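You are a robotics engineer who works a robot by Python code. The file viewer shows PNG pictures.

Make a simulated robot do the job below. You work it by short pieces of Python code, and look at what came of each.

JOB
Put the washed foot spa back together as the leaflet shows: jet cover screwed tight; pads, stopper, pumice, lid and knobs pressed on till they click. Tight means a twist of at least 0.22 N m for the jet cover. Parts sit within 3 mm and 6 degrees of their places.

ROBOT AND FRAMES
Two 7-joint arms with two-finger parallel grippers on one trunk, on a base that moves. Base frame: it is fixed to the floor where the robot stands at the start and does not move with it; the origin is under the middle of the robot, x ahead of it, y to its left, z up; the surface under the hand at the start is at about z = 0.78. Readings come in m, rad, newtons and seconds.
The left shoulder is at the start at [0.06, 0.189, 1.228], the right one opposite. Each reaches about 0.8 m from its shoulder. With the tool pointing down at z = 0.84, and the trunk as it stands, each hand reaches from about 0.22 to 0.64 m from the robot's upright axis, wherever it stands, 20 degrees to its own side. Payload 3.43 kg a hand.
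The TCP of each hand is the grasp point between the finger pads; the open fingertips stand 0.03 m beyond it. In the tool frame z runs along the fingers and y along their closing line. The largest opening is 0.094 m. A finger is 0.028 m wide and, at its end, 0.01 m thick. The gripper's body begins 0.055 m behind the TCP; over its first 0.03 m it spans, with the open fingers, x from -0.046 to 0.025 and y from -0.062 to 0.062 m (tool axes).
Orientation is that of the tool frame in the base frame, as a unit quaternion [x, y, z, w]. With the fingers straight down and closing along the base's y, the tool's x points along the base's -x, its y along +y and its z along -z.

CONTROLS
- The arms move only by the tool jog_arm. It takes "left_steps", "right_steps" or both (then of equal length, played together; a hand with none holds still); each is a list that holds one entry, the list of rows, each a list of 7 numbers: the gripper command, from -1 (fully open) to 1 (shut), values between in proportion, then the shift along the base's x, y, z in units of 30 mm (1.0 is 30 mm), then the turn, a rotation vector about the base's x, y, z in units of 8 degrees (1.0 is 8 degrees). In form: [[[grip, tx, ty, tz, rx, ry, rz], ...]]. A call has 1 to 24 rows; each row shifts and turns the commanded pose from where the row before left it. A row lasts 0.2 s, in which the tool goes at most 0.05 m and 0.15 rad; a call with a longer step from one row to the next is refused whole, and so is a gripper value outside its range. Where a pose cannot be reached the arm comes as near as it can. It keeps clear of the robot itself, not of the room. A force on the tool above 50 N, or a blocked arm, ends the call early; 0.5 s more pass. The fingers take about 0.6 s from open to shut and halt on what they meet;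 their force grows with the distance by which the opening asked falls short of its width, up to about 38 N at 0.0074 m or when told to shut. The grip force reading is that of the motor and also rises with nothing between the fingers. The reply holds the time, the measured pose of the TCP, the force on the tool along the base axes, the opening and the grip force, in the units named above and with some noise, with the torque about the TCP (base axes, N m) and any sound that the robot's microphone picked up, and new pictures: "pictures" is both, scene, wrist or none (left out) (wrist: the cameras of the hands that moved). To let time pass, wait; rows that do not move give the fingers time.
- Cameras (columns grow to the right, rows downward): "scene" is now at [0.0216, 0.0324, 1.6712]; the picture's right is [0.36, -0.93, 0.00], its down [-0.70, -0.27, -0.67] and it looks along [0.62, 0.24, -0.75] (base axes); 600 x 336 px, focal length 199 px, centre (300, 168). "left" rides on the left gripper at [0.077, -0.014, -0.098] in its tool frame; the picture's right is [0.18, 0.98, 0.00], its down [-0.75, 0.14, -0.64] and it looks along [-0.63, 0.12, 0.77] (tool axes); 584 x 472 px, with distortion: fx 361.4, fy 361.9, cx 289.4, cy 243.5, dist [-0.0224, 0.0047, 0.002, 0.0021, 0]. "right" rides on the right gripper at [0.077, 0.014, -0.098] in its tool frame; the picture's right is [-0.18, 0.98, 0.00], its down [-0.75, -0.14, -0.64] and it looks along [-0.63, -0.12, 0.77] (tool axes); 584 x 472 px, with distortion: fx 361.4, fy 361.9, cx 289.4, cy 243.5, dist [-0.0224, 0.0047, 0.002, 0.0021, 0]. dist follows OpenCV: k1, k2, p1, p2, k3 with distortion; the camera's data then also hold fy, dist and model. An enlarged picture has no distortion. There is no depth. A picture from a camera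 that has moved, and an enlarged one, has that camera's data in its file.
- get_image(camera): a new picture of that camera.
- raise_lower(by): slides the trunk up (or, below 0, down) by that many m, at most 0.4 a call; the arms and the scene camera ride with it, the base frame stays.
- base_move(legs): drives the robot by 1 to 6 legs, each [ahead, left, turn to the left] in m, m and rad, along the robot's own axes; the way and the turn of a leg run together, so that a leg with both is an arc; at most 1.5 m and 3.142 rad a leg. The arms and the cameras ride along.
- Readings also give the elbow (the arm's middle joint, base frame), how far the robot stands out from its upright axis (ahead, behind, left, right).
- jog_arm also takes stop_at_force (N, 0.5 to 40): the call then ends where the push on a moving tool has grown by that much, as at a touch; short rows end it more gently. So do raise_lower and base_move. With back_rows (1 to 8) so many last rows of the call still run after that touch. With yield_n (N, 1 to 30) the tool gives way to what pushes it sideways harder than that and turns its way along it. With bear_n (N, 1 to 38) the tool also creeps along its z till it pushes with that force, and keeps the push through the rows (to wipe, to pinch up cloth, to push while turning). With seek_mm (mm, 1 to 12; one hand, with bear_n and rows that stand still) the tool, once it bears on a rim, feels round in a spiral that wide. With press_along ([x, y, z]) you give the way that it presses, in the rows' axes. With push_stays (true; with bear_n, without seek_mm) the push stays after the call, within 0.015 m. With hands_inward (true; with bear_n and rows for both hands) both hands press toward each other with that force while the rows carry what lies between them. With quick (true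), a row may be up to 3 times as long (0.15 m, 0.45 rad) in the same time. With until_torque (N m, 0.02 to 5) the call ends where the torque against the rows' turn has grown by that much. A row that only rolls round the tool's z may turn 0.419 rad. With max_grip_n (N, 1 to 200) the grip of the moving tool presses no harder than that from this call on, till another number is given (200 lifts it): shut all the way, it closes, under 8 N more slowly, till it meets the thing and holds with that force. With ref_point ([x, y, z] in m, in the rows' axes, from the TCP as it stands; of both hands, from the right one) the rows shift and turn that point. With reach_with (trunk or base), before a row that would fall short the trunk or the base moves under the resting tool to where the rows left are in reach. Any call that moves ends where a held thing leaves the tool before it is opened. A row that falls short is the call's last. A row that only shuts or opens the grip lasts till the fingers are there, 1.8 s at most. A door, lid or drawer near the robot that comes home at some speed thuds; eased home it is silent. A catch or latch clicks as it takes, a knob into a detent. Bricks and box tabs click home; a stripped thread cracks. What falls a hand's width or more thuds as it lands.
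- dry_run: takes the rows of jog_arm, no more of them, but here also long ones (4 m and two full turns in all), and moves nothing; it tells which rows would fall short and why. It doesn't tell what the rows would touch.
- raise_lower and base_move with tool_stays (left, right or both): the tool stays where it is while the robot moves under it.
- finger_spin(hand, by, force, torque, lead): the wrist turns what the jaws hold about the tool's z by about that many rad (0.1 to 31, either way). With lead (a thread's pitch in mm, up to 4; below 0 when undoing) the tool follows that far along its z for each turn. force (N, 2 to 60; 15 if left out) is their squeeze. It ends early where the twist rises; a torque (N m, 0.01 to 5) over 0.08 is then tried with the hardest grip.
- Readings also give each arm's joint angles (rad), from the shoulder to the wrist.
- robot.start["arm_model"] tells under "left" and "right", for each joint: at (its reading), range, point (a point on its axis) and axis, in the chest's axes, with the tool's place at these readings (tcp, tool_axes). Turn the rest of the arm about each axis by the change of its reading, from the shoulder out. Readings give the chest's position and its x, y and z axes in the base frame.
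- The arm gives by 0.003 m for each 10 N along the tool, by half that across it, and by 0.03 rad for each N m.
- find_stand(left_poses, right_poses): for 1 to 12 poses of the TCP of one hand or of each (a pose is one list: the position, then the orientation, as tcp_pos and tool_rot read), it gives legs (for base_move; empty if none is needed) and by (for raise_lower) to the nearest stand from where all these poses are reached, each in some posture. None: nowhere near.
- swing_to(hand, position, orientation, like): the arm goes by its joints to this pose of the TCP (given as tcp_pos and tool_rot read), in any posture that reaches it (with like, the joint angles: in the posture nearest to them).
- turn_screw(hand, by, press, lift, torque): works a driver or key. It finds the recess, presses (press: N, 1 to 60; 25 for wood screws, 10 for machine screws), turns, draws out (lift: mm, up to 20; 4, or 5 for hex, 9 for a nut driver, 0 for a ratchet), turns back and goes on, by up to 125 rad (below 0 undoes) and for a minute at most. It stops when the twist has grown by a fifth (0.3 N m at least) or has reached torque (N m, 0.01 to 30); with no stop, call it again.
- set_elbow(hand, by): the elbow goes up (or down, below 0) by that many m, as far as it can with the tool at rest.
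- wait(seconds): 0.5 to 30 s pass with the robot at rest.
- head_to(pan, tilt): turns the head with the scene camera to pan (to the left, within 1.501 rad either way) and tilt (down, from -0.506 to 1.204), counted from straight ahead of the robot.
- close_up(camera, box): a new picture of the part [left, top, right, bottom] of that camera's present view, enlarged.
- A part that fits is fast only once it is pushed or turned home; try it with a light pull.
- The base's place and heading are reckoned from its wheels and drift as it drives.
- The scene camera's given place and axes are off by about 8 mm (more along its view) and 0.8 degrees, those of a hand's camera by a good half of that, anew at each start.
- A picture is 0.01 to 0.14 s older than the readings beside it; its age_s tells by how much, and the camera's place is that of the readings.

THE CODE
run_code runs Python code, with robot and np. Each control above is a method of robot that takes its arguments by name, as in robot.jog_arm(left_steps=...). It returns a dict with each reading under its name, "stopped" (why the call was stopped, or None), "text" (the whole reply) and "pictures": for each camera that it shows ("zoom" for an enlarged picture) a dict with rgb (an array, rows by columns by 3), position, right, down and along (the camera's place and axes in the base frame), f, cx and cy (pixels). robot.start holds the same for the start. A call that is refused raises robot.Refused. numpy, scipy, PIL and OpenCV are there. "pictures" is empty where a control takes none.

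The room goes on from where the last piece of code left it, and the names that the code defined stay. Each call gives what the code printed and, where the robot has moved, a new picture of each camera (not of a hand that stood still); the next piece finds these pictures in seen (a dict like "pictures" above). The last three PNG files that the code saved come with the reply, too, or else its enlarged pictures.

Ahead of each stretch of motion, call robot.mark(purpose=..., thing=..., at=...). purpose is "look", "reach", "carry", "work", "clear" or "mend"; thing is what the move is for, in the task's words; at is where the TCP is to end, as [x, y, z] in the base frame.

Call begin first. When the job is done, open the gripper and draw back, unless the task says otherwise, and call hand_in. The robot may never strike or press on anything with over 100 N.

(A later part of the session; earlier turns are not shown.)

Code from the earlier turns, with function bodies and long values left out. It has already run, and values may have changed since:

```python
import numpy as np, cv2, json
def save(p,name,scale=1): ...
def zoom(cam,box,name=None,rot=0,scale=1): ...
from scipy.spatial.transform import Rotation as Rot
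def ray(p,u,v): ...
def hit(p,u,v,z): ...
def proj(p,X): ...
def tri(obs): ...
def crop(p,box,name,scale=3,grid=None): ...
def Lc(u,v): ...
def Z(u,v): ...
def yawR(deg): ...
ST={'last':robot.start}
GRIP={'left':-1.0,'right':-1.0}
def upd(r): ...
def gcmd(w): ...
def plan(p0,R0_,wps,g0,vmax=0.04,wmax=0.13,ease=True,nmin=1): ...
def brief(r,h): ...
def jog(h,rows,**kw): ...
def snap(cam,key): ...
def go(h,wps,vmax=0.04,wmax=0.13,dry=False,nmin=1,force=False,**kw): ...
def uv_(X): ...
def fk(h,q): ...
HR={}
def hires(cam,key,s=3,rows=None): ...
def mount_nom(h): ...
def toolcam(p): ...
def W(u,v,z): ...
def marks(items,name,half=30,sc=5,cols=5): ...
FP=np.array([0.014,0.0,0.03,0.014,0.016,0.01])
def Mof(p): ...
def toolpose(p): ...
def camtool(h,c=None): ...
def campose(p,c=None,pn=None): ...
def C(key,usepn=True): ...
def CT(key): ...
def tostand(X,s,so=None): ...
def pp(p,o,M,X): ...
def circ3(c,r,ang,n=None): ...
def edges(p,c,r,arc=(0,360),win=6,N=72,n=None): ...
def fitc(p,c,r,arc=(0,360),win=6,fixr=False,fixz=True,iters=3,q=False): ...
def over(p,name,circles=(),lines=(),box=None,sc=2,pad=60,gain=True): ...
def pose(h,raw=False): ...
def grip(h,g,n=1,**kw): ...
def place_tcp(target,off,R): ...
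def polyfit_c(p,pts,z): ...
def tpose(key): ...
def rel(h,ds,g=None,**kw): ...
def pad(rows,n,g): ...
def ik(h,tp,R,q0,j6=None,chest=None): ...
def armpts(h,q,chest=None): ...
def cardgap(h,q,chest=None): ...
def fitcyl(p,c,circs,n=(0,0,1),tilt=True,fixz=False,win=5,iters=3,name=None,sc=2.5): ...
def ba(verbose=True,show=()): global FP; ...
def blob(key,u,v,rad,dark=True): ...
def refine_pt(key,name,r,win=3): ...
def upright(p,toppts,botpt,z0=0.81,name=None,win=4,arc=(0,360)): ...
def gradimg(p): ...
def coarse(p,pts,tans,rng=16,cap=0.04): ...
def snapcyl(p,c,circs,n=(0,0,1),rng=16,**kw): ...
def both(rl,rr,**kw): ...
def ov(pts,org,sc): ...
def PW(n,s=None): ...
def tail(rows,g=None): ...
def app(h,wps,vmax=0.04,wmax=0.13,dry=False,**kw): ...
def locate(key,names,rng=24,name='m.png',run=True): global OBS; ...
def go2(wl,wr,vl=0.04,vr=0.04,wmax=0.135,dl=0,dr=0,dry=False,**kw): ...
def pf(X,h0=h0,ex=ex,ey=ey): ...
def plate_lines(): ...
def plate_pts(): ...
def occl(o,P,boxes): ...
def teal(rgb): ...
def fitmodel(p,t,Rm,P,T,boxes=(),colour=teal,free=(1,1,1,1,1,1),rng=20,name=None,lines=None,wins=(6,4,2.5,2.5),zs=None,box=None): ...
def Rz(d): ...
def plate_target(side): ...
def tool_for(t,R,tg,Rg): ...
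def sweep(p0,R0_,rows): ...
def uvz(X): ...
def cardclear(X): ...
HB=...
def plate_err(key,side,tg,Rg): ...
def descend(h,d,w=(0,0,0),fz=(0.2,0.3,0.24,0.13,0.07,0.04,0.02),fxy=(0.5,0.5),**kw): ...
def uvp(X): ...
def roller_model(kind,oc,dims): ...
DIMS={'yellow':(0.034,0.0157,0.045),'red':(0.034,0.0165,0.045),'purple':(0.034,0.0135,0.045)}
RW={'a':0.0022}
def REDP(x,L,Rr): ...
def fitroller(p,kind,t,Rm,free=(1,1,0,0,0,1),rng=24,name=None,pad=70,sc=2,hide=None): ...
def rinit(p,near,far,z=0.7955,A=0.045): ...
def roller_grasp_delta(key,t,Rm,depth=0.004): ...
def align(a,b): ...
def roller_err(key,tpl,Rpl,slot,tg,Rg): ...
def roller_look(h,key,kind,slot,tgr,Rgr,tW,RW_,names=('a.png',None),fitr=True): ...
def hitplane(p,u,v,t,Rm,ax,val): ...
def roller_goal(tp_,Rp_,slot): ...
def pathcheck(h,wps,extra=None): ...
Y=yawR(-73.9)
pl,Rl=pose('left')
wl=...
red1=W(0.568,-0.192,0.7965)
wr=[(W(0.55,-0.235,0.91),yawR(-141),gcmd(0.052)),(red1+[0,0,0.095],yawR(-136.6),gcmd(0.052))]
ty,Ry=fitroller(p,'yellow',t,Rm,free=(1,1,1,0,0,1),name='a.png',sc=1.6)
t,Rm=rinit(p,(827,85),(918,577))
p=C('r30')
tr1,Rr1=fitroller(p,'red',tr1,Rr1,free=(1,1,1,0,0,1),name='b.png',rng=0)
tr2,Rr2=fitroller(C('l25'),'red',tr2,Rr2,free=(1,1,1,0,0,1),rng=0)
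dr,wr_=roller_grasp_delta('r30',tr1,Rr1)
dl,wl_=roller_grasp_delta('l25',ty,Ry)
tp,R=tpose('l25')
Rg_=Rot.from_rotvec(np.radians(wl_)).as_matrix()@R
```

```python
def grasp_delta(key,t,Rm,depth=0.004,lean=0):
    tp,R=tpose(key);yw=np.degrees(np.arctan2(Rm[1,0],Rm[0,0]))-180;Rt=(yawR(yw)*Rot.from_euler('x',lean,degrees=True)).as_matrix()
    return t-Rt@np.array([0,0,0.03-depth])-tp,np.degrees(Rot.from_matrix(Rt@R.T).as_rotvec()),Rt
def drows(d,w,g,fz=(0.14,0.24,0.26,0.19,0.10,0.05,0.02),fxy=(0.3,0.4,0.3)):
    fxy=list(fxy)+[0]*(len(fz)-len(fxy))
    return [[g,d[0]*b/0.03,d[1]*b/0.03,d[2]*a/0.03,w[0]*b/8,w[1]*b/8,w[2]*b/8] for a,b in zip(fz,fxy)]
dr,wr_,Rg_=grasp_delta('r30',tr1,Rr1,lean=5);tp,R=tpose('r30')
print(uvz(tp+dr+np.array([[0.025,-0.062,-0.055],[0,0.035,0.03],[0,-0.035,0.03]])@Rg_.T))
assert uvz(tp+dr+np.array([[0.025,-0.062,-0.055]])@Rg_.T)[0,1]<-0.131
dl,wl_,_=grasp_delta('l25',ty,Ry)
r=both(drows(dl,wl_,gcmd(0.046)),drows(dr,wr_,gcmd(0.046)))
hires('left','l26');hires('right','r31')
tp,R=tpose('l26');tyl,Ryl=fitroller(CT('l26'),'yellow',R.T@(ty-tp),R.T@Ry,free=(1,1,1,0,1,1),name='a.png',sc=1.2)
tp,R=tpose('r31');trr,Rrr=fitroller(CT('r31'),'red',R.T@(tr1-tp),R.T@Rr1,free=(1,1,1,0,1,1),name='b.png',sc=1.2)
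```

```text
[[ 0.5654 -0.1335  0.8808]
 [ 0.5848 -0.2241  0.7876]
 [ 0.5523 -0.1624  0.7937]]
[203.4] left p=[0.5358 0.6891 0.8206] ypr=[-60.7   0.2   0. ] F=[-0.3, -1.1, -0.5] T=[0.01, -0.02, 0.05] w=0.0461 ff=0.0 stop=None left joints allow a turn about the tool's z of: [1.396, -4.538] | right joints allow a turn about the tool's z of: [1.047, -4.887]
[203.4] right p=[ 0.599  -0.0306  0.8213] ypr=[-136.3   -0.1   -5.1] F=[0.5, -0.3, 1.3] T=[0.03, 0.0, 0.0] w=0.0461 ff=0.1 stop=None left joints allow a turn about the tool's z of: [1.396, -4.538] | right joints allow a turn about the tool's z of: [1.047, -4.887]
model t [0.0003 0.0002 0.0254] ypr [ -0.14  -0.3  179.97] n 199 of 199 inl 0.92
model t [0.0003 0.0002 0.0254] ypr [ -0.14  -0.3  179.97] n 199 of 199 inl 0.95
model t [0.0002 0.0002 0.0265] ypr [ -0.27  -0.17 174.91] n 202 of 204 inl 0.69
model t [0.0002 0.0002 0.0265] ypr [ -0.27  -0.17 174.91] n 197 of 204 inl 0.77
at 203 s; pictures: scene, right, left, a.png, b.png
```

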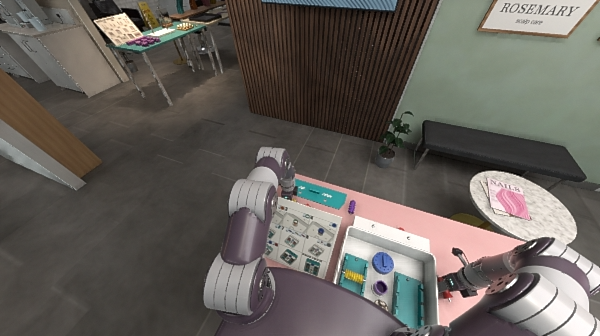

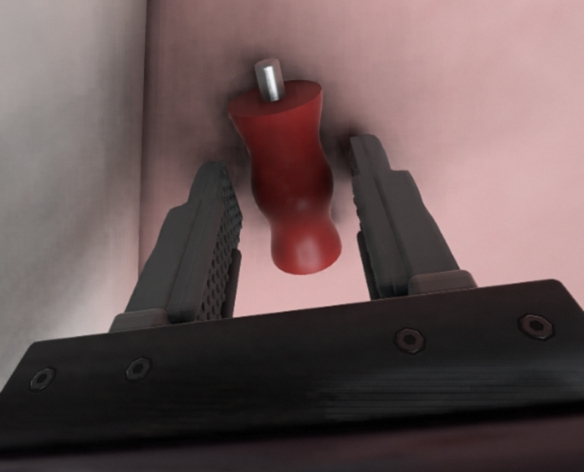

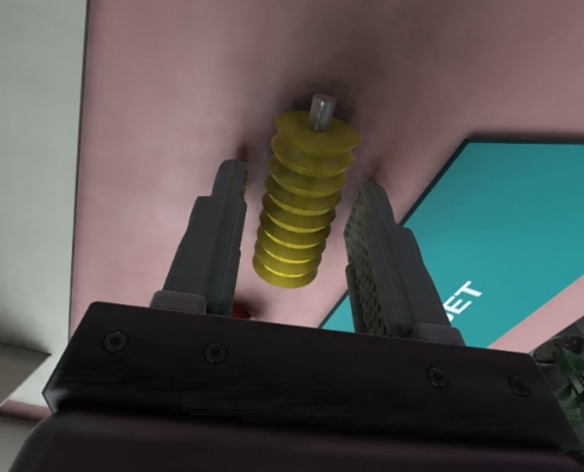

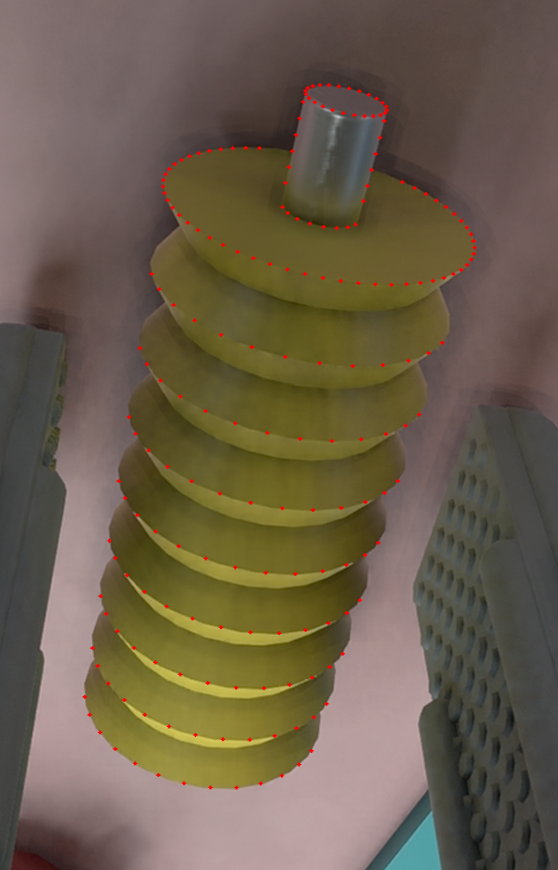

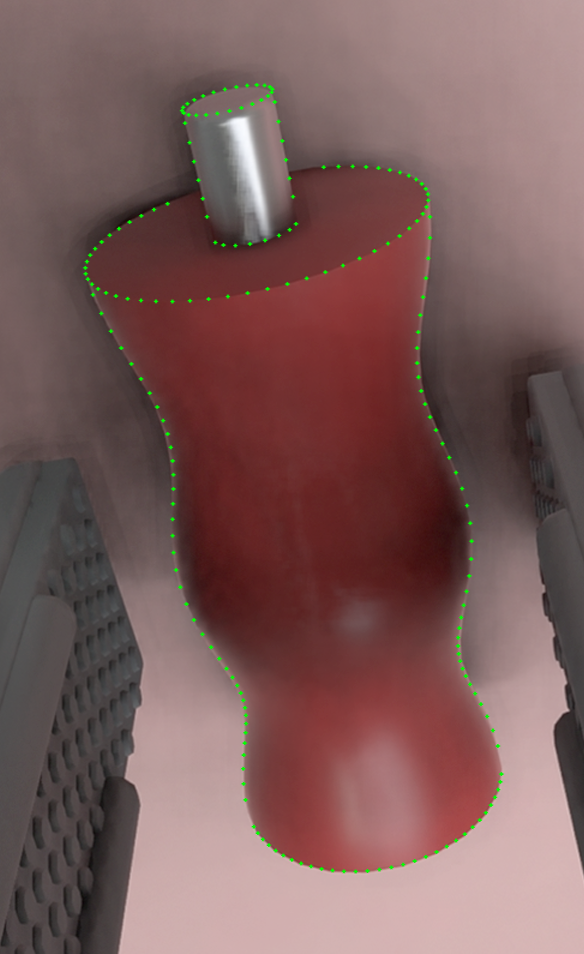

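```python
tR,RR=plate_target('R');cR,aR=roller_goal(tR,RR,2);TR=cR+[0,0,0.0262+0.030];print(uvp(TR))
robot.mark(purpose='carry',thing='red roller (right hand) and second yellow roller (left hand)',at=list(map(float,TR)))
r=both([[1.0,0,0,0,0,0,0]],[[1.0,0,0,0,0,0,0]],max_grip_n=20)
pl,Rl=pose('left');pr,Rr_=pose('right')
wl=[(pl+[0,0,0.07],Rl,None),(W(0.708,0.46,0.945),yawR(-70),None),(W(0.705,0.25,0.965),Y,None)]
wr=[(W(0.568,-0.198,0.90),Rr_,None),(W(0.553,-0.185,0.945),yawR(-129),None),(W(0.445,-0.078,0.948),yawR(-79),None),(TR+[0,0,0.04],Y,None),(TR,Y,None)]
r=go2(wl,wr,vl=0.03)
d,w,trr,Rrr,tRw,RRw=roller_look('right','r32','red',2,trr,Rrr,tR,RR,names=('a.png','b.png'))
```

```text
[ 0.4277 -0.0623  0.883 ]
[204.9] left p=[0.5359 0.6887 0.8205] ypr=[-60.7   0.2   0.1] F=[0.4, -1.1, 0.4] T=[0.0, 0.01, 0.01] w=0.0301 ff=17.7 stop=None left joints allow a turn about the tool's z of: [1.396, -4.538] | right joints allow a turn about the tool's z of: [1.047, -4.887]
[204.9] right p=[ 0.5992 -0.0306  0.8213] ypr=[-136.3   -0.3   -5.3] F=[-0.5, 0.4, 0.7] T=[-0.01, -0.04, 0.0] w=0.0304 ff=18.2 stop=None left joints allow a turn about the tool's z of: [1.396, -4.538] | right joints allow a turn about the tool's z of: [1.047, -4.887]
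[208.4] left p=[0.608  0.4358 0.964 ] ypr=[-73.9   0.2  -0.1] F=[0.6, -0.1, 0.0] T=[0.01, 0.01, 0.01] w=0.0301 ff=18.2 stop=None left joints allow a turn about the tool's z of: [1.745, -4.189] | right joints allow a turn about the tool's z of: [1.92, -6.283]
[208.4] right p=[0.4254 0.0572 0.8809] ypr=[-73.7  -0.1   0.1] F=[0.3, -0.3, -0.3] T=[0.0, 0.0, 0.02] w=0.0304 ff=18.1 stop=None left joints allow a turn about the tool's z of: [1.745, -4.189] | right joints allow a turn about the tool's z of: [1.92, -6.283]
model t [0.0019 0.1173 0.0759] ypr [ 90.32  -0.42 179.84] n 131 of 197 inl 0.75
model t [ 0.     -0.      0.0263] ypr [ -0.22  -0.1  174.91] n 199 of 204 inl 0.76
model t [ 0.     -0.      0.0263] ypr [ -0.21  -0.09 174.91] n 199 of 204 inl 0.79
plate world [0.5408 0.0927 0.8066] [15.82  0.22 -0.13]
shift [-0.0003  0.0026 -0.0287] (uv [ 0.0005  0.0026 -0.0287] ) turn [-0.06 -0.02 -0.53]
at 208 s; pictures: scene, right, left, a.png, b.png
```

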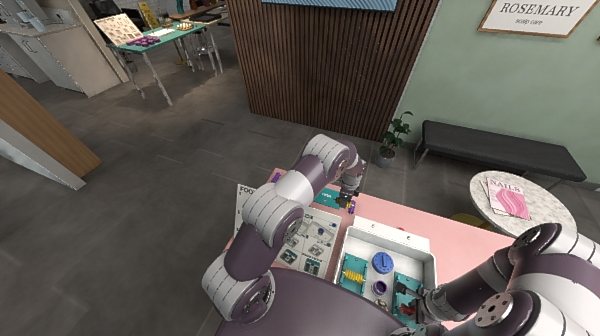

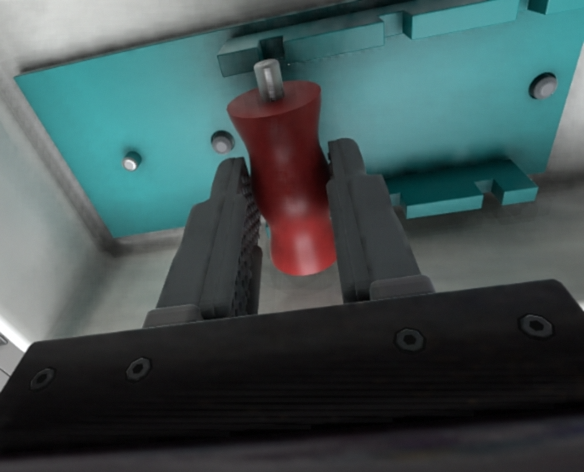

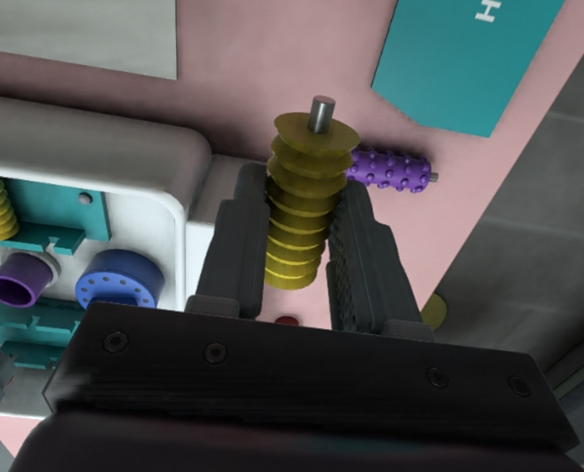

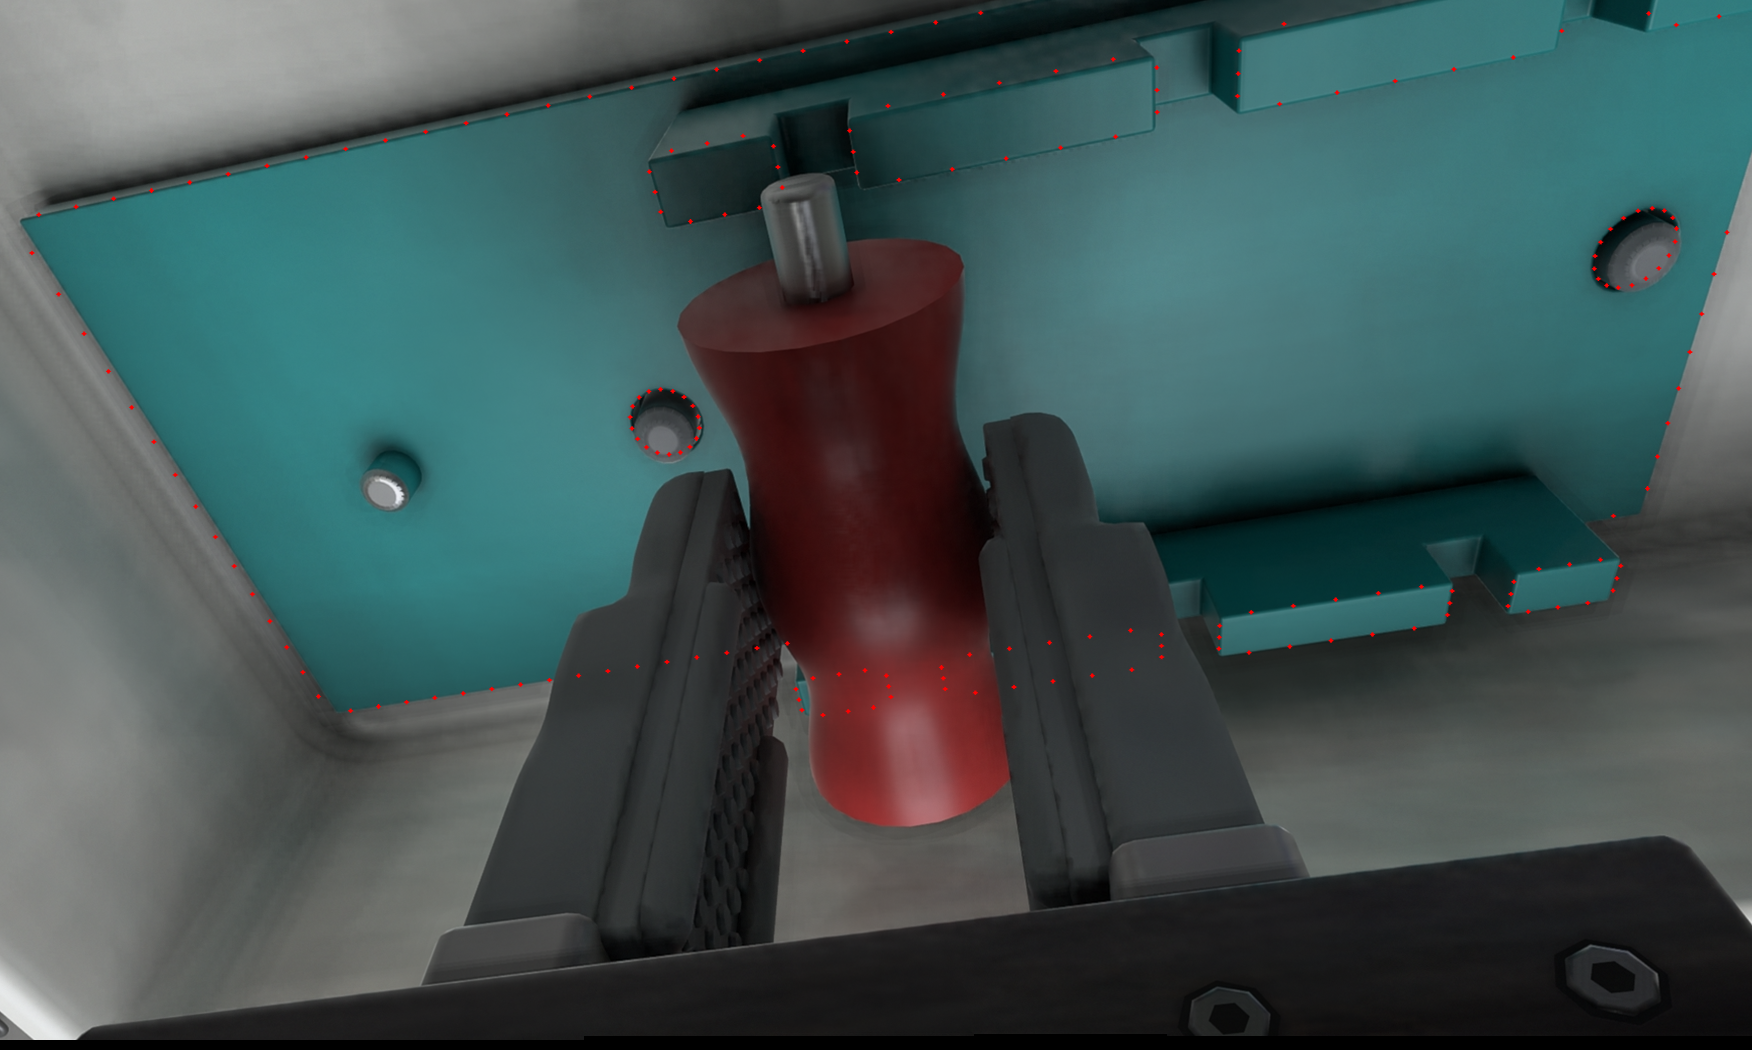

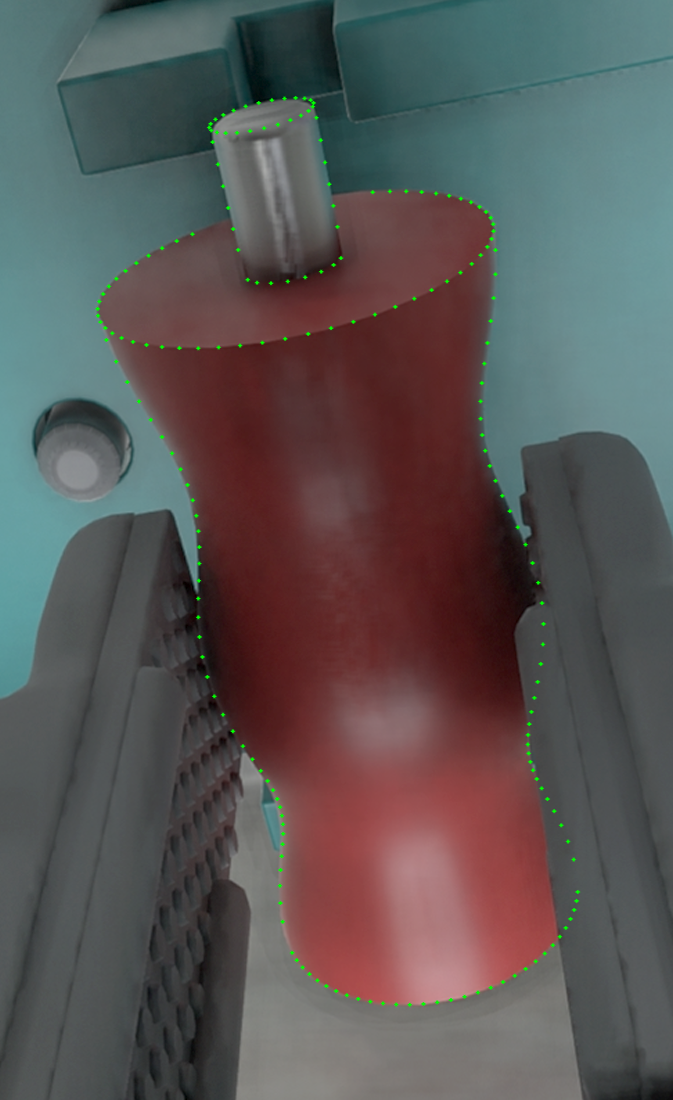

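```python
hires('left','l27')
def seat_roller(h,keys,kind,slot,d,w,tgr,Rgr,tW,RW_,names=('a.png','b.png')):
    assert np.abs(d[:2]).max()<0.007 and np.abs(w).max()<3
    D=-(d[2]+0.0145);f=np.array([0.12,0.2,0.32,0.22,0.1,0.04])*D
    r=rel(h,[[d[0]*0.7,d[1]*0.7,-f[0],*(w*0.7)],[d[0]*0.3,d[1]*0.3,-f[1],*(w*0.3)]]+[[0,0,-x] for x in f[2:]],stop_at_force=6)
    if r['stopped']: return None
    d,w,_,_,tW,RW_=roller_look(h,keys[0],kind,slot,tgr,Rgr,tW,RW_,names=(names[0],None),fitr=False)
    if not(np.abs(d[:2]).max()<0.0025 and np.abs(w).max()<1.2 and -0.018<d[2]<-0.012): print('CHECK');return None
    D=-d[2]-0.0006
    w=w*np.array([0.5,0.5,0.8])
    r=rel(h,[[d[0]*0.85,d[1]*0.85,-0.0006,*w]]+[[0,0,-D*x] for x in (0.12,0.2,0.25,0.23,0.13,0.07)],stop_at_force=5)
    d,w,_,_,tW,RW_=roller_look(h,keys[1],kind,slot,tgr,Rgr,tW,RW_,names=(names[1],None),fitr=False)
    return d,w,tW,RW_
res=seat_roller('right',('r33','r34'),'red',2,d,w,trr,Rrr,tRw,RRw,names=(None,'a.png'))
```

```text
[210.0] right p=[0.4263 0.0597 0.8675] ypr=[-74.3  -0.1   0.1] F=[0.1, 0.3, -0.8] T=[0.01, -0.01, -0.02] w=0.0304 ff=18.3 stop=None right joints allow a turn about the tool's z of: [1.92, -6.283]
model t [-0.0001  0.1166  0.062 ] ypr [ 89.8   -0.36 179.82] n 119 of 202 inl 0.86
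plate world [0.5396 0.0921 0.8054] [15.79  0.24 -0.18]
shift [-0.0002 -0.0005 -0.0149] (uv [-0.0003 -0.0004 -0.0149] ) turn [-0.09 -0.02 -0.  ]
[211.6] right p=[0.4275 0.0611 0.8526] ypr=[-74.2   0.    0. ] F=[-0.9, -1.5, -1.4] T=[-0.02, 0.04, 0.07] w=0.0304 ff=18.0 stop=None right joints allow a turn about the tool's z of: [1.92, -4.014]
model t [-0.0001  0.1166  0.0469] ypr [  89.85    0.19 -179.52] n 126 of 182 inl 0.80
plate world [0.5424 0.0922 0.8067] [15.85 -0.31  0.58]
shift [-0.0003 -0.0009 -0.001 ] (uv [-0.0005 -0.0008 -0.001 ] ) turn [ 0.55  0.16 -0.05]
at 212 s; pictures: scene, right, a.png
```

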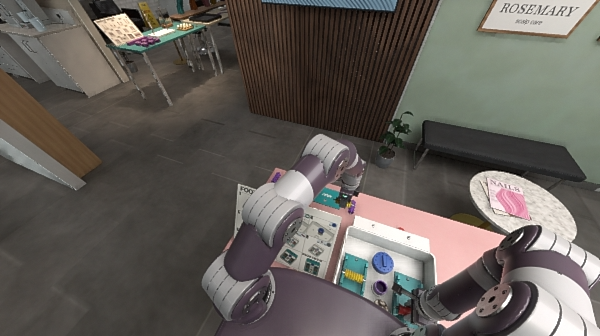

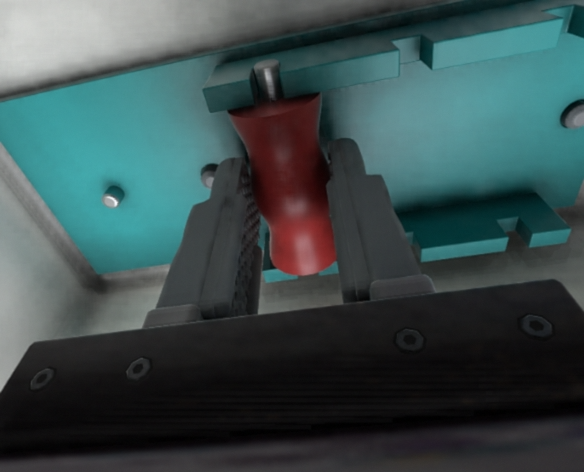

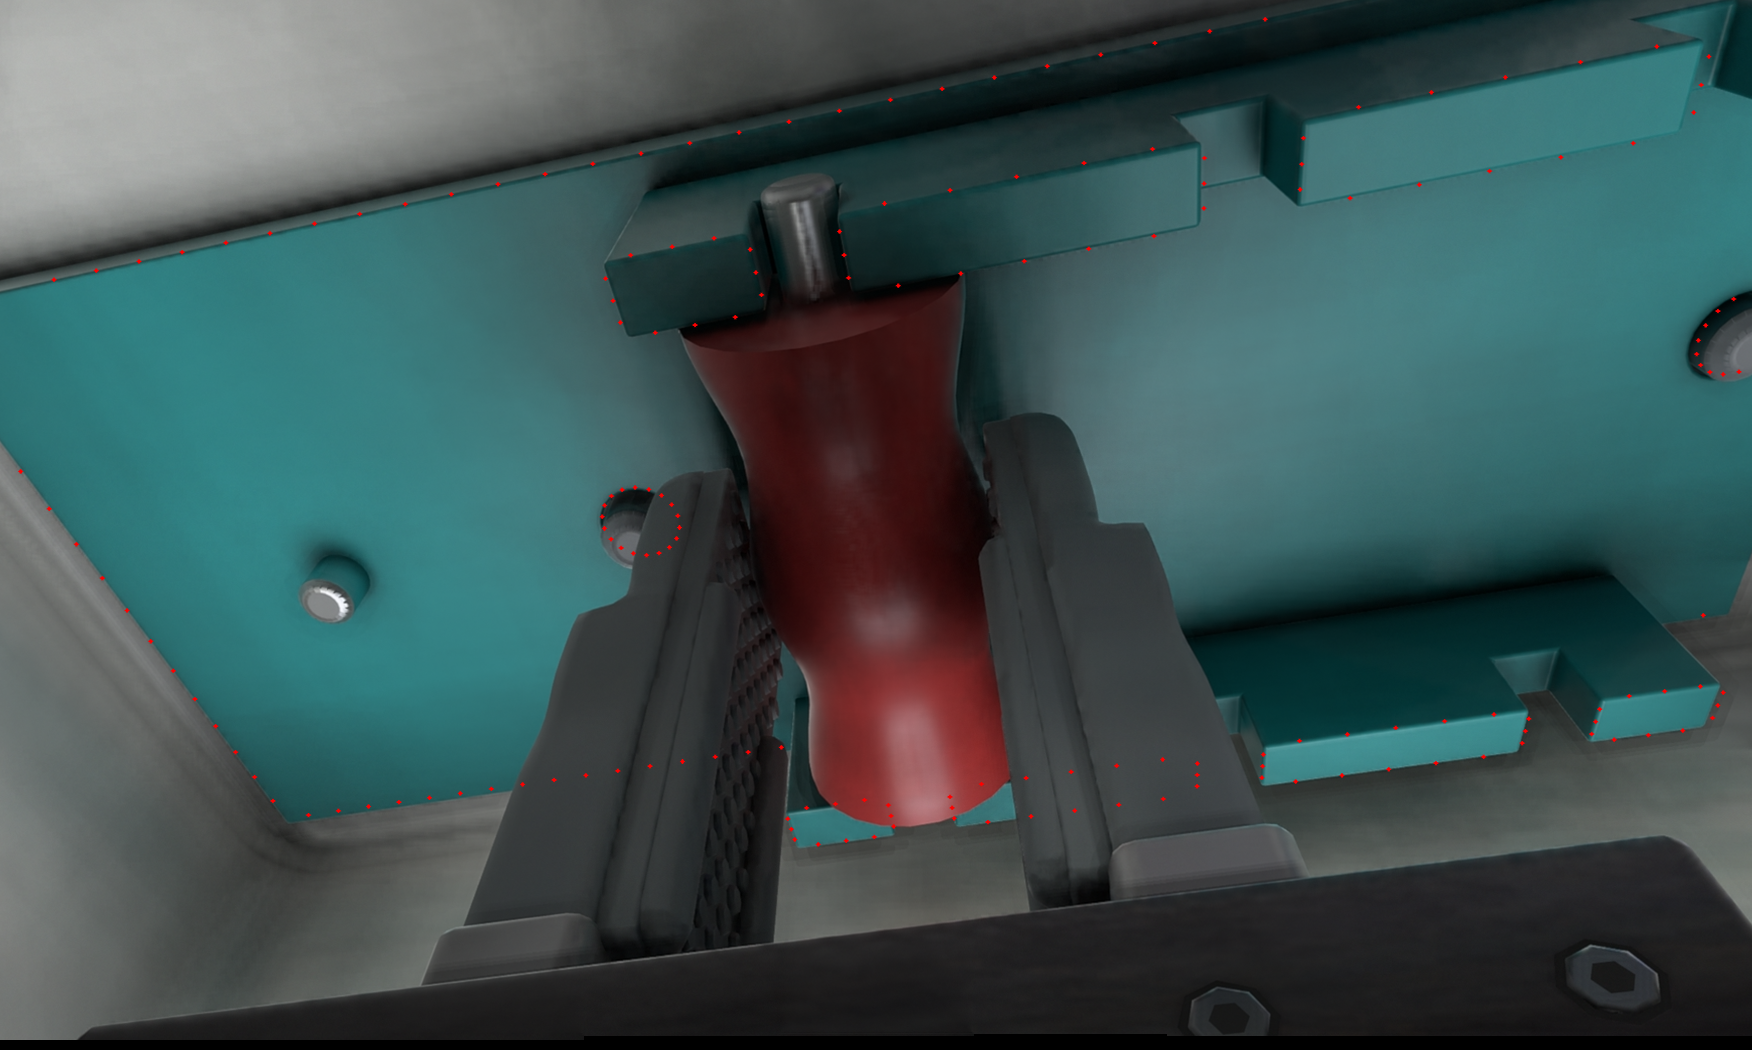

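```python
tRw,RRw=np.array([0.5410,0.0923,0.8064]),Rz(15.82)
cR,aR=roller_goal(tRw,RRw,1);TL=cR+[0,0,0.0254+0.032];print(uvp(TL))
pl,Rl=pose('left');pr,Rr_=pose('right')
Y2=yawR(-74.2)
wr=[(pr+[0,0,0.06],Rr_,gcmd(0.04)),(W(0.435,-0.11,0.95),Y2,None),(W(0.50,-0.32,0.96),yawR(-100),None)]
wl=[(W(0.695,0.13,0.965),Y2,None),(W(0.60,0.02,0.962),Y2,None),(W(0.485,-0.055,0.945),Y2,None),(TL+[0,0,0.035],Y2,None),(TL,Y2,None)]
g0=GRIP['right'];GRIP['right']=gcmd(0.04)
go2(wl,wr,dl=3,dry=True);GRIP['right']=g0
pathcheck('left',wl)
qL,e=ik('left',TL,Y2,np.array(ST['last']['left_joint angles']));qR,e=ik('right',wr[-1][0],wr[-1][1],np.array(ST['last']['right_joint angles']))
A=armpts('left',qL);B=armpts('right',qR);print(np.round(uvz(A),3));print(np.round(uvz(B),3))
```

```text
[ 0.4732 -0.061   0.8838]
18 every row is in reach
[0.7036 0.2265 0.9651] hand 0.054 arm [0.271 0.178 0.135 0.121] e 0.000 [-0.4   0.85  0.36  1.23  0.    0.7  -1.19]
[0.7002 0.1877 0.965 ] hand 0.056 arm [0.266 0.182 0.141 0.127] e 0.000 [-0.47  0.9   0.33  1.17  0.    0.74 -1.12]
[0.6967 0.1488 0.965 ] hand 0.077 arm [0.26  0.194 0.156 0.144] e 0.000 [-0.54  0.96  0.29  1.09  0.    0.79 -1.05]
[0.6818 0.1147 0.9646] hand 0.064 arm [0.261 0.203 0.168 0.157] e 0.000 [-0.61  0.99  0.28  1.07  0.    0.81 -0.97]
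[0.6563 0.0852 0.9638] hand 0.058 arm [0.268 0.211 0.179 0.169] e 0.000 [-0.69  0.98  0.28  1.08  0.    0.8  -0.9 ]
[0.6308 0.0557 0.963 ] hand 0.075 arm [0.276 0.226 0.196 0.188] e 0.000 [-0.77  0.98  0.28  1.08  0.    0.8  -0.82]
[0.6053 0.0261 0.9622] hand 0.104 arm [0.286 0.245 0.22  0.212] e 0.000 [-0.84  1.    0.27  1.06  0.    0.81 -0.75]
[0.5743 0.0032 0.9582] hand 0.130 arm [0.298 0.261 0.24  0.234] e 0.000 [-0.92  0.99  0.28  1.07  0.    0.8  -0.67]
[ 0.5418 -0.0179  0.9534] hand 0.148 arm [0.311 0.28  0.263 0.258] e 0.000 [-0.99  1.    0.29  1.07  0.    0.78 -0.6 ]
[ 0.5094 -0.0391  0.9486] hand 0.171 arm [0.325 0.301 0.289 0.286] e 0.000 [-1.07  1.01  0.29  1.06  0.    0.78 -0.52]
[ 0.4811 -0.057   0.9363] hand 0.192 arm [0.333 0.317 0.313 0.311] e 0.000 [-1.13  1.05  0.28  1.03  0.    0.77 -0.45]
[ 0.4732 -0.061   0.8994] hand 0.194 arm [0.317 0.307 0.318 0.318] e 0.000 [-1.15  1.15  0.28  0.97  0.    0.74 -0.44]
[ 0.4732 -0.061   0.8916] hand 0.193 arm [0.313 0.304 0.318 0.318] e 0.000 [-1.15  1.17  0.28  0.96  0.    0.73 -0.44]
[ 0.4732 -0.061   0.8869] hand 0.193 arm [0.311 0.302 0.318 0.318] e 0.000 [-1.15  1.18  0.28  0.95  0.    0.73 -0.44]
[ 0.4732 -0.061   0.8838] hand 0.193 arm [0.309 0.301 0.318 0.318] e 0.000 [-1.15  1.19  0.28  0.94  0.    0.73 -0.44]
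[[ 0.258  0.407  1.128]
 [ 0.258  0.406  1.228]
 [ 0.32   0.272  1.286]
 [ 0.387  0.125  1.268]
 [ 0.422  0.05   1.226]
 [ 0.473 -0.061  1.089]
 [ 0.473 -0.061  1.019]
 [ 0.473 -0.061  0.884]]
[[ 0.262  0.029  1.128]
 [ 0.262  0.029  1.228]
 [ 0.311 -0.042  1.361]
 [ 0.402 -0.176  1.375]
 [ 0.444 -0.239  1.32 ]
 [ 0.5   -0.32   1.165]
 [ 0.5   -0.32   1.095]
 [ 0.5   -0.32   0.96 ]]
at 212 s; pictures: scene
```

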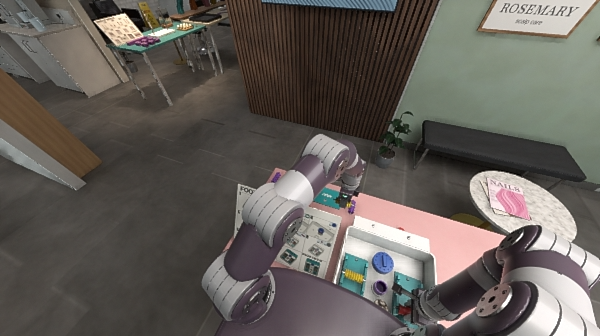

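```python
robot.mark(purpose='clear',thing='red roller',at=list(map(float,wr[-1][0])))
grip('right',gcmd(0.04))
robot.mark(purpose='carry',thing='second yellow roller',at=list(map(float,TL)))
r=go2(wl,wr,dl=3)
d,w,tyl,Ryl,tRw,RRw=roller_look('left','l28','yellow',1,tyl,Ryl,tRw,RRw,names=('a.png','b.png'))
hires('right','r35');save(HR['r35'],'c.png');print(FP)
```

```text
[212.2] right p=[0.4283 0.0592 0.853 ] ypr=[-74.2   0.    0. ] F=[-0.1, 0.1, -0.2] T=[0.02, 0.02, 0.02] w=0.0404 ff=0.1 stop=None right joints allow a turn about the tool's z of: [1.92, -4.014]
[216.8] left p=[0.4709 0.073  0.883 ] ypr=[-73.9   0.2  -0.1] F=[-0.5, -0.5, -0.1] T=[0.02, 0.02, 0.01] w=0.0301 ff=18.5 stop=None left joints allow a turn about the tool's z of: [2.443, -3.316] | right joints allow a turn about the tool's z of: [1.92, -4.014]
[216.8] right p=[ 0.5655 -0.1689  0.9613] ypr=[-100.    -0.2    0.1] F=[0.1, 0.4, 0.5] T=[-0.01, 0.01, 0.01] w=0.0404 ff=0.1 stop=None left joints allow a turn about the tool's z of: [2.443, -3.316] | right joints allow a turn about the tool's z of: [1.92, -4.014]
model t [-0.0007  0.0714  0.0772] ypr [ 90.29  -0.09 179.96] n 156 of 211 inl 0.81
model t [0.0001 0.     0.0246] ypr [ -0.01  -0.44 179.97] n 194 of 199 inl 0.87
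model t [0.0001 0.     0.0246] ypr [ -0.01  -0.43 179.97] n 190 of 199 inl 0.87
plate world [0.5389 0.0904 0.8058] [15.8   0.07  0.03]
shift [-0.0006 -0.0008 -0.0326] (uv [-0.0008 -0.0006 -0.0326] ) turn [ 0.38  0.11 -0.3 ]
[ 0.0136  0.0008  0.0301  0.0144  0.0144 -0.0002]
at 217 s; pictures: scene, right, left, a.png, b.png, c.png
```

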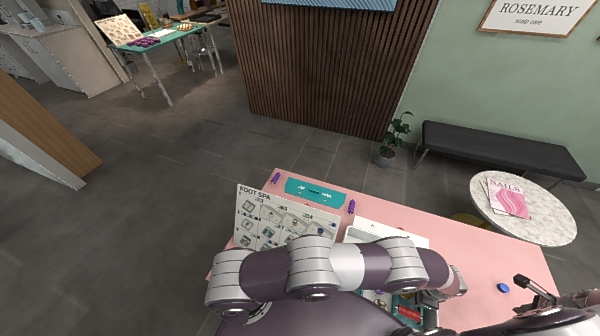

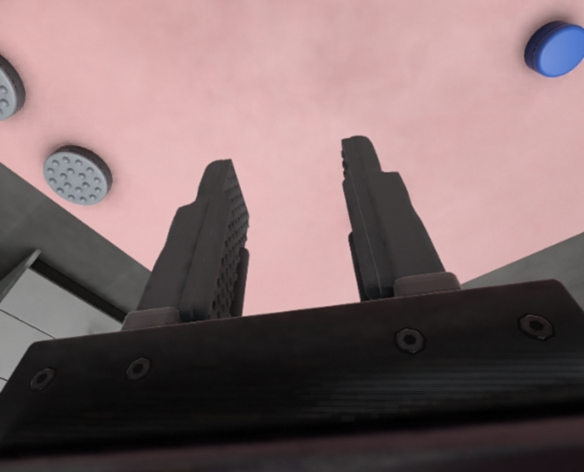

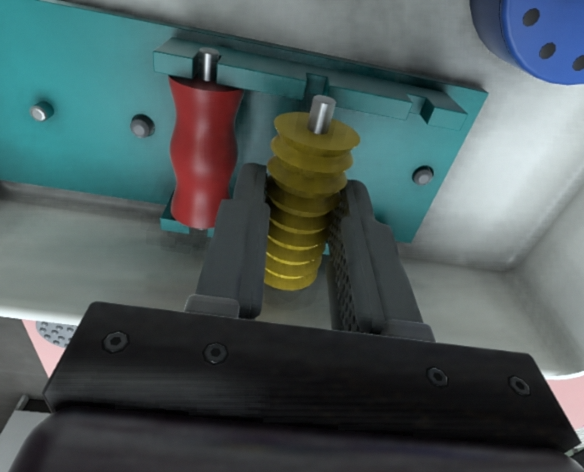

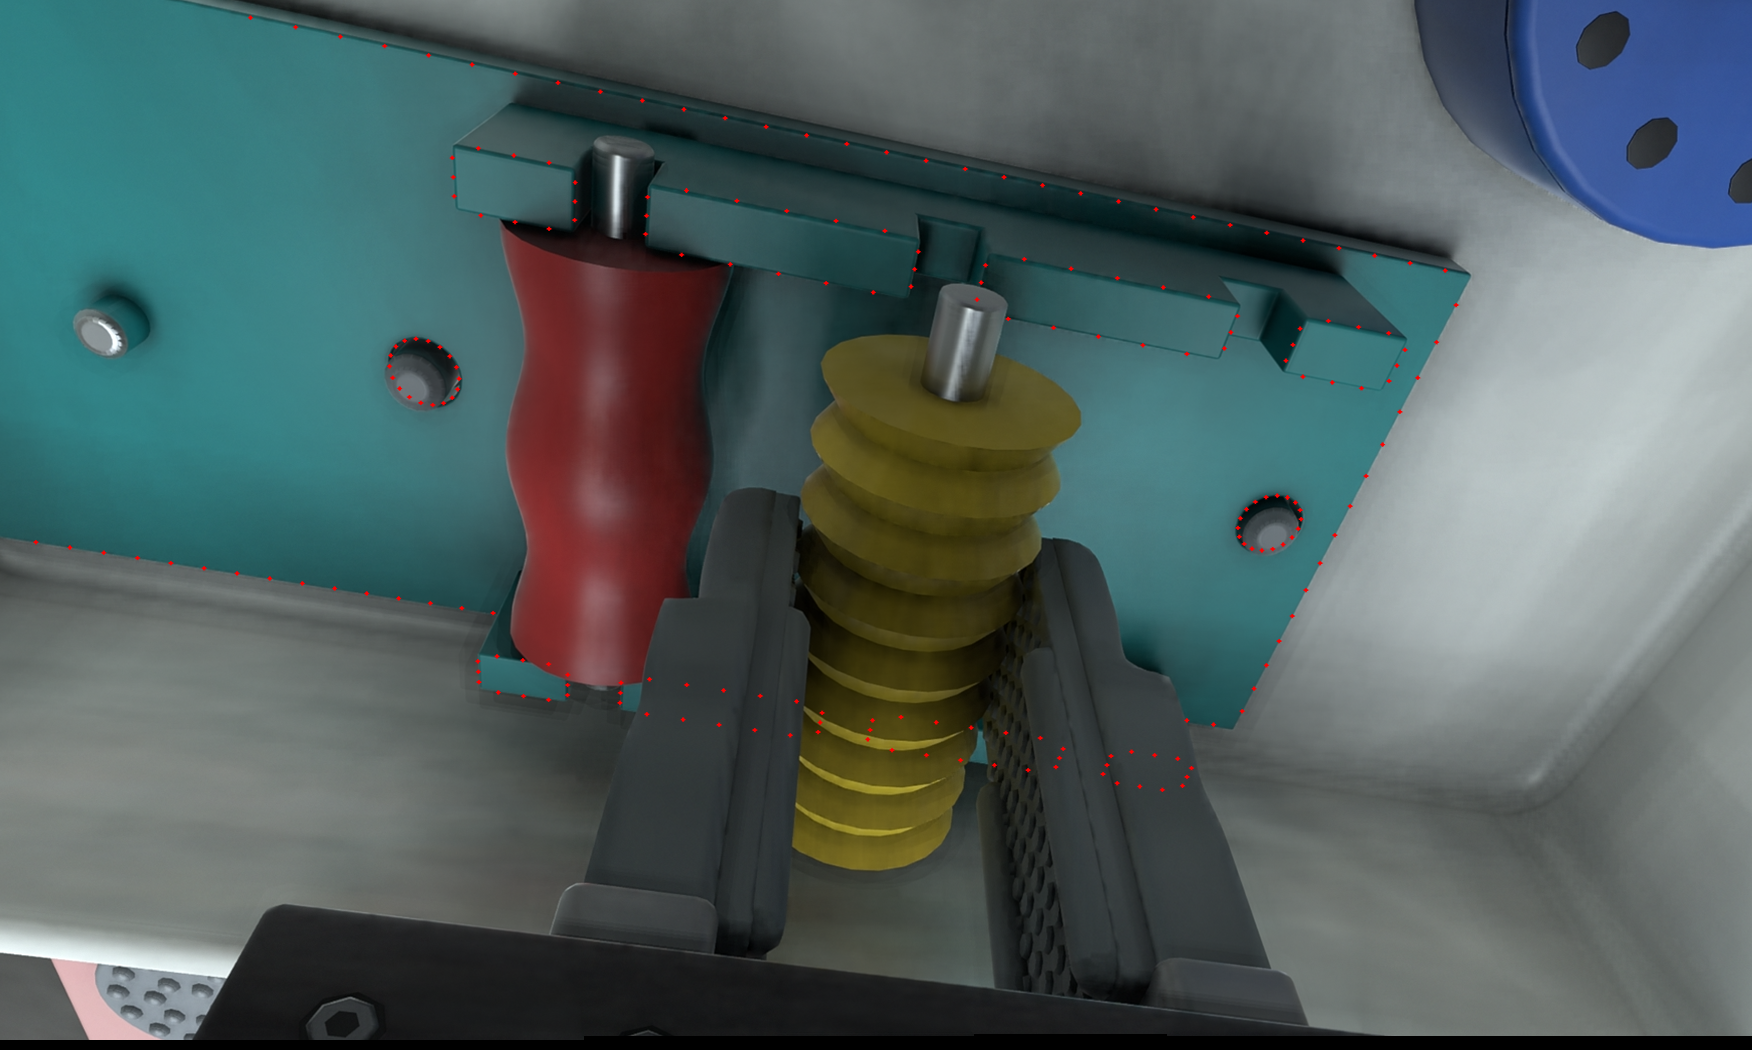

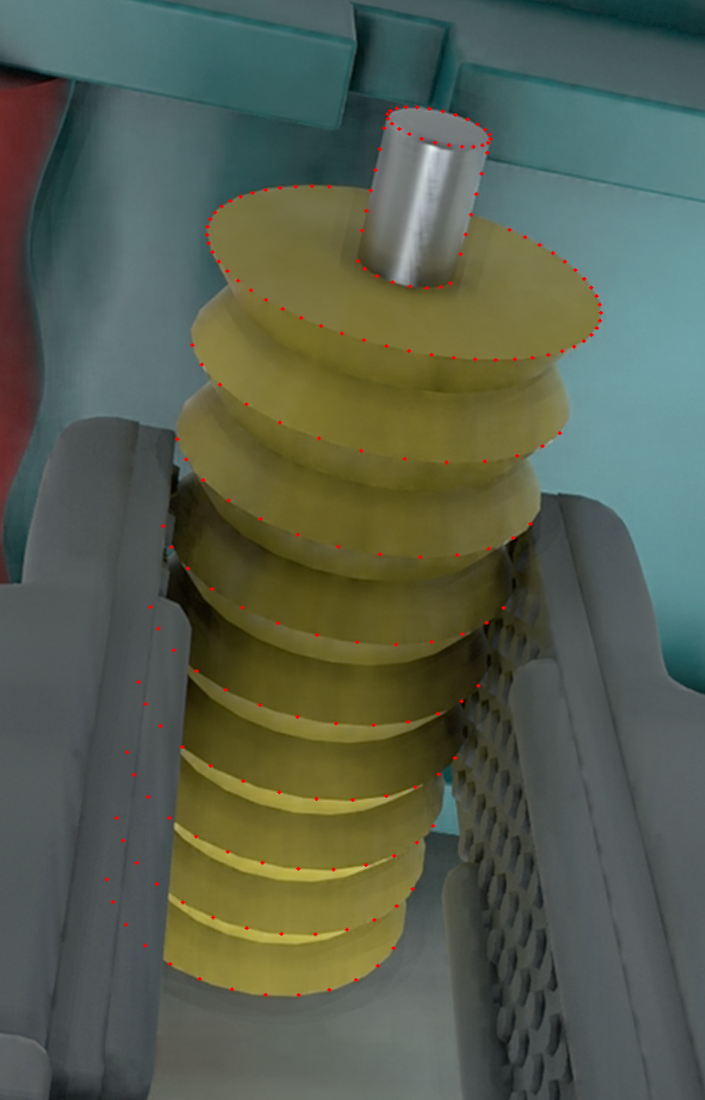

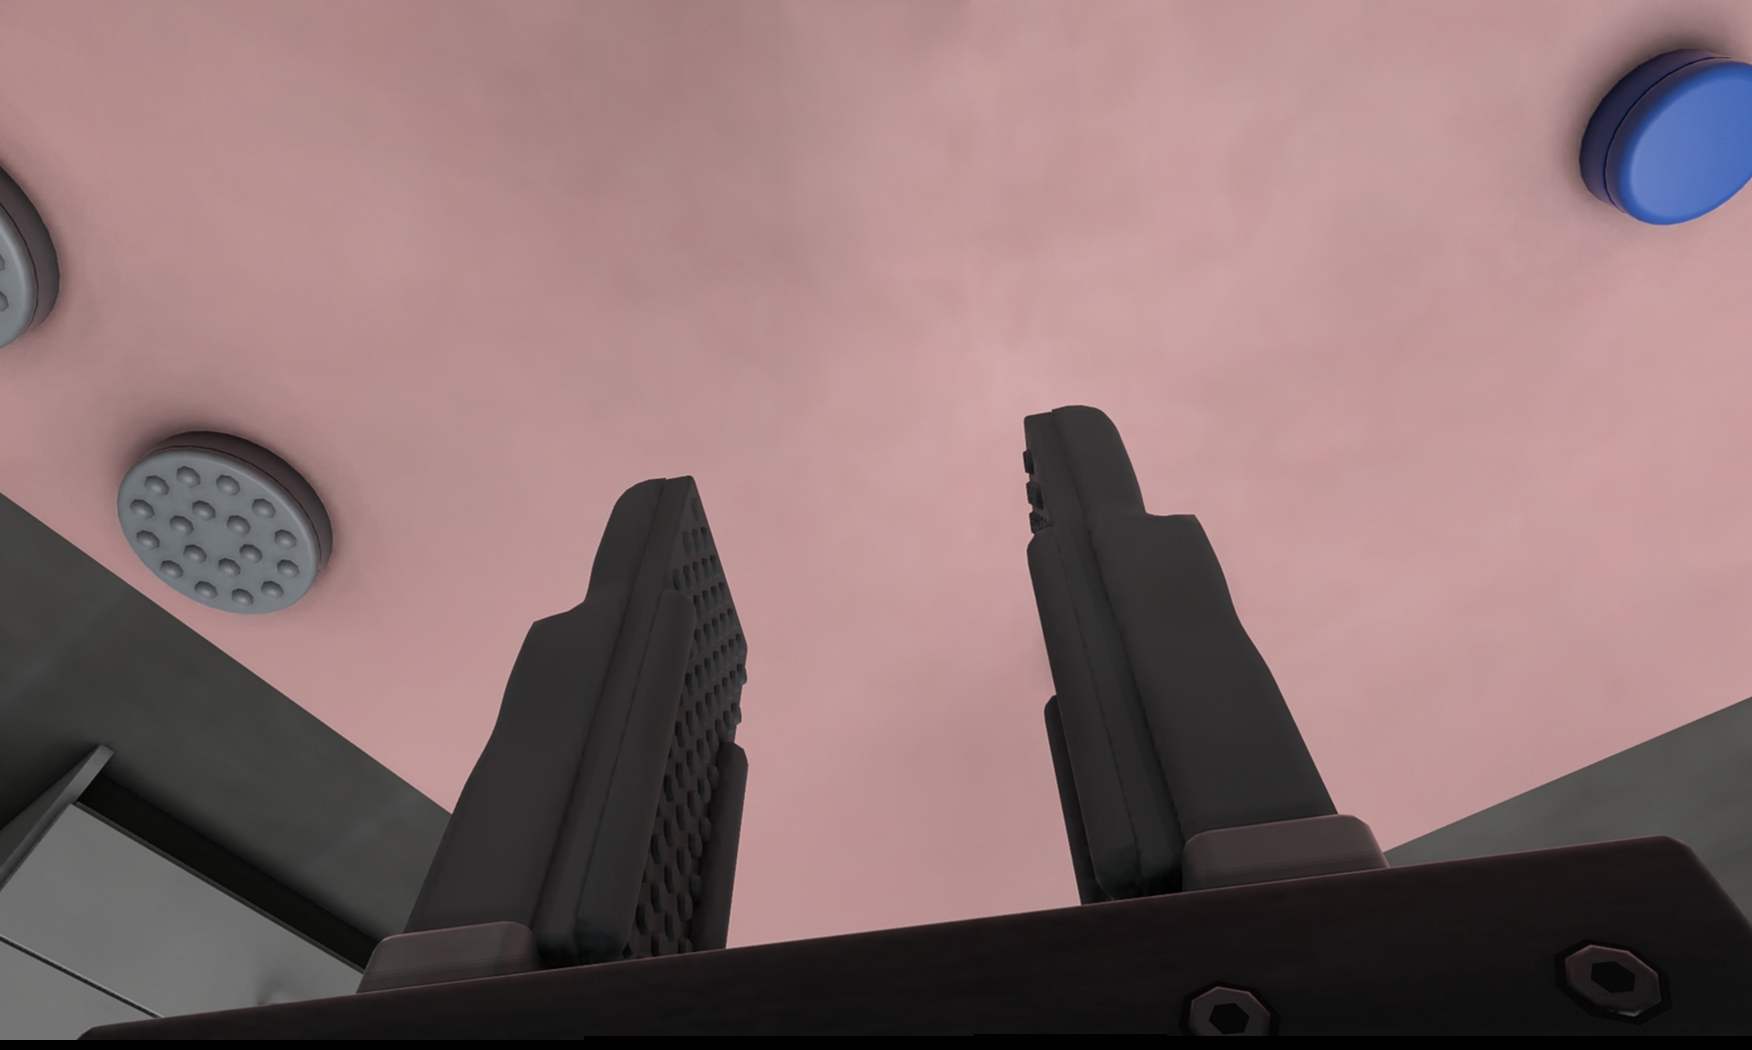

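```python
res=seat_roller('left',('l29','l30'),'yellow',1,d,w*np.array([0.5,0.5,1]),tyl,Ryl,tRw,RRw,names=(None,'a.png'))
```

```text
[218.4] left p=[0.4702 0.0726 0.8645] ypr=[-74.5   0.1  -0.2] F=[-0.6, -0.1, -0.7] T=[0.03, 0.02, 0.02] w=0.0301 ff=18.0 stop=None left joints allow a turn about the tool's z of: [2.443, -3.316]
model t [-0.0013  0.0724  0.0591] ypr [ 89.79  -0.01 179.88] n 156 of 213 inl 0.88
plate world [0.5395 0.0908 0.8064] [15.86  0.05 -0.02]
shift [ 0.0006 -0.0017 -0.0145] (uv [ 0.0001 -0.0018 -0.0145] ) turn [0.3  0.09 0.2 ]
[220.3] left p=[0.4698 0.0709 0.8512] ypr=[-74.5   0.1  -0.2] F=[-0.7, 0.7, -1.2] T=[0.0, 0.02, 0.0] w=0.0301 ff=18.2 stop=None left joints allow a turn about the tool's z of: [2.443, -3.316]
model t [0.0003 0.0725 0.0449] ypr [ 89.79  -0.02 179.92] n 158 of 210 inl 0.87
plate world [0.539  0.0907 0.8061] [15.9   0.09 -0.07]
shift [ 0.0003 -0.     -0.0003] (uv [ 0.0003 -0.0001 -0.0003] ) turn [0.34 0.1  0.19]
at 220 s; pictures: scene, left, a.png
```

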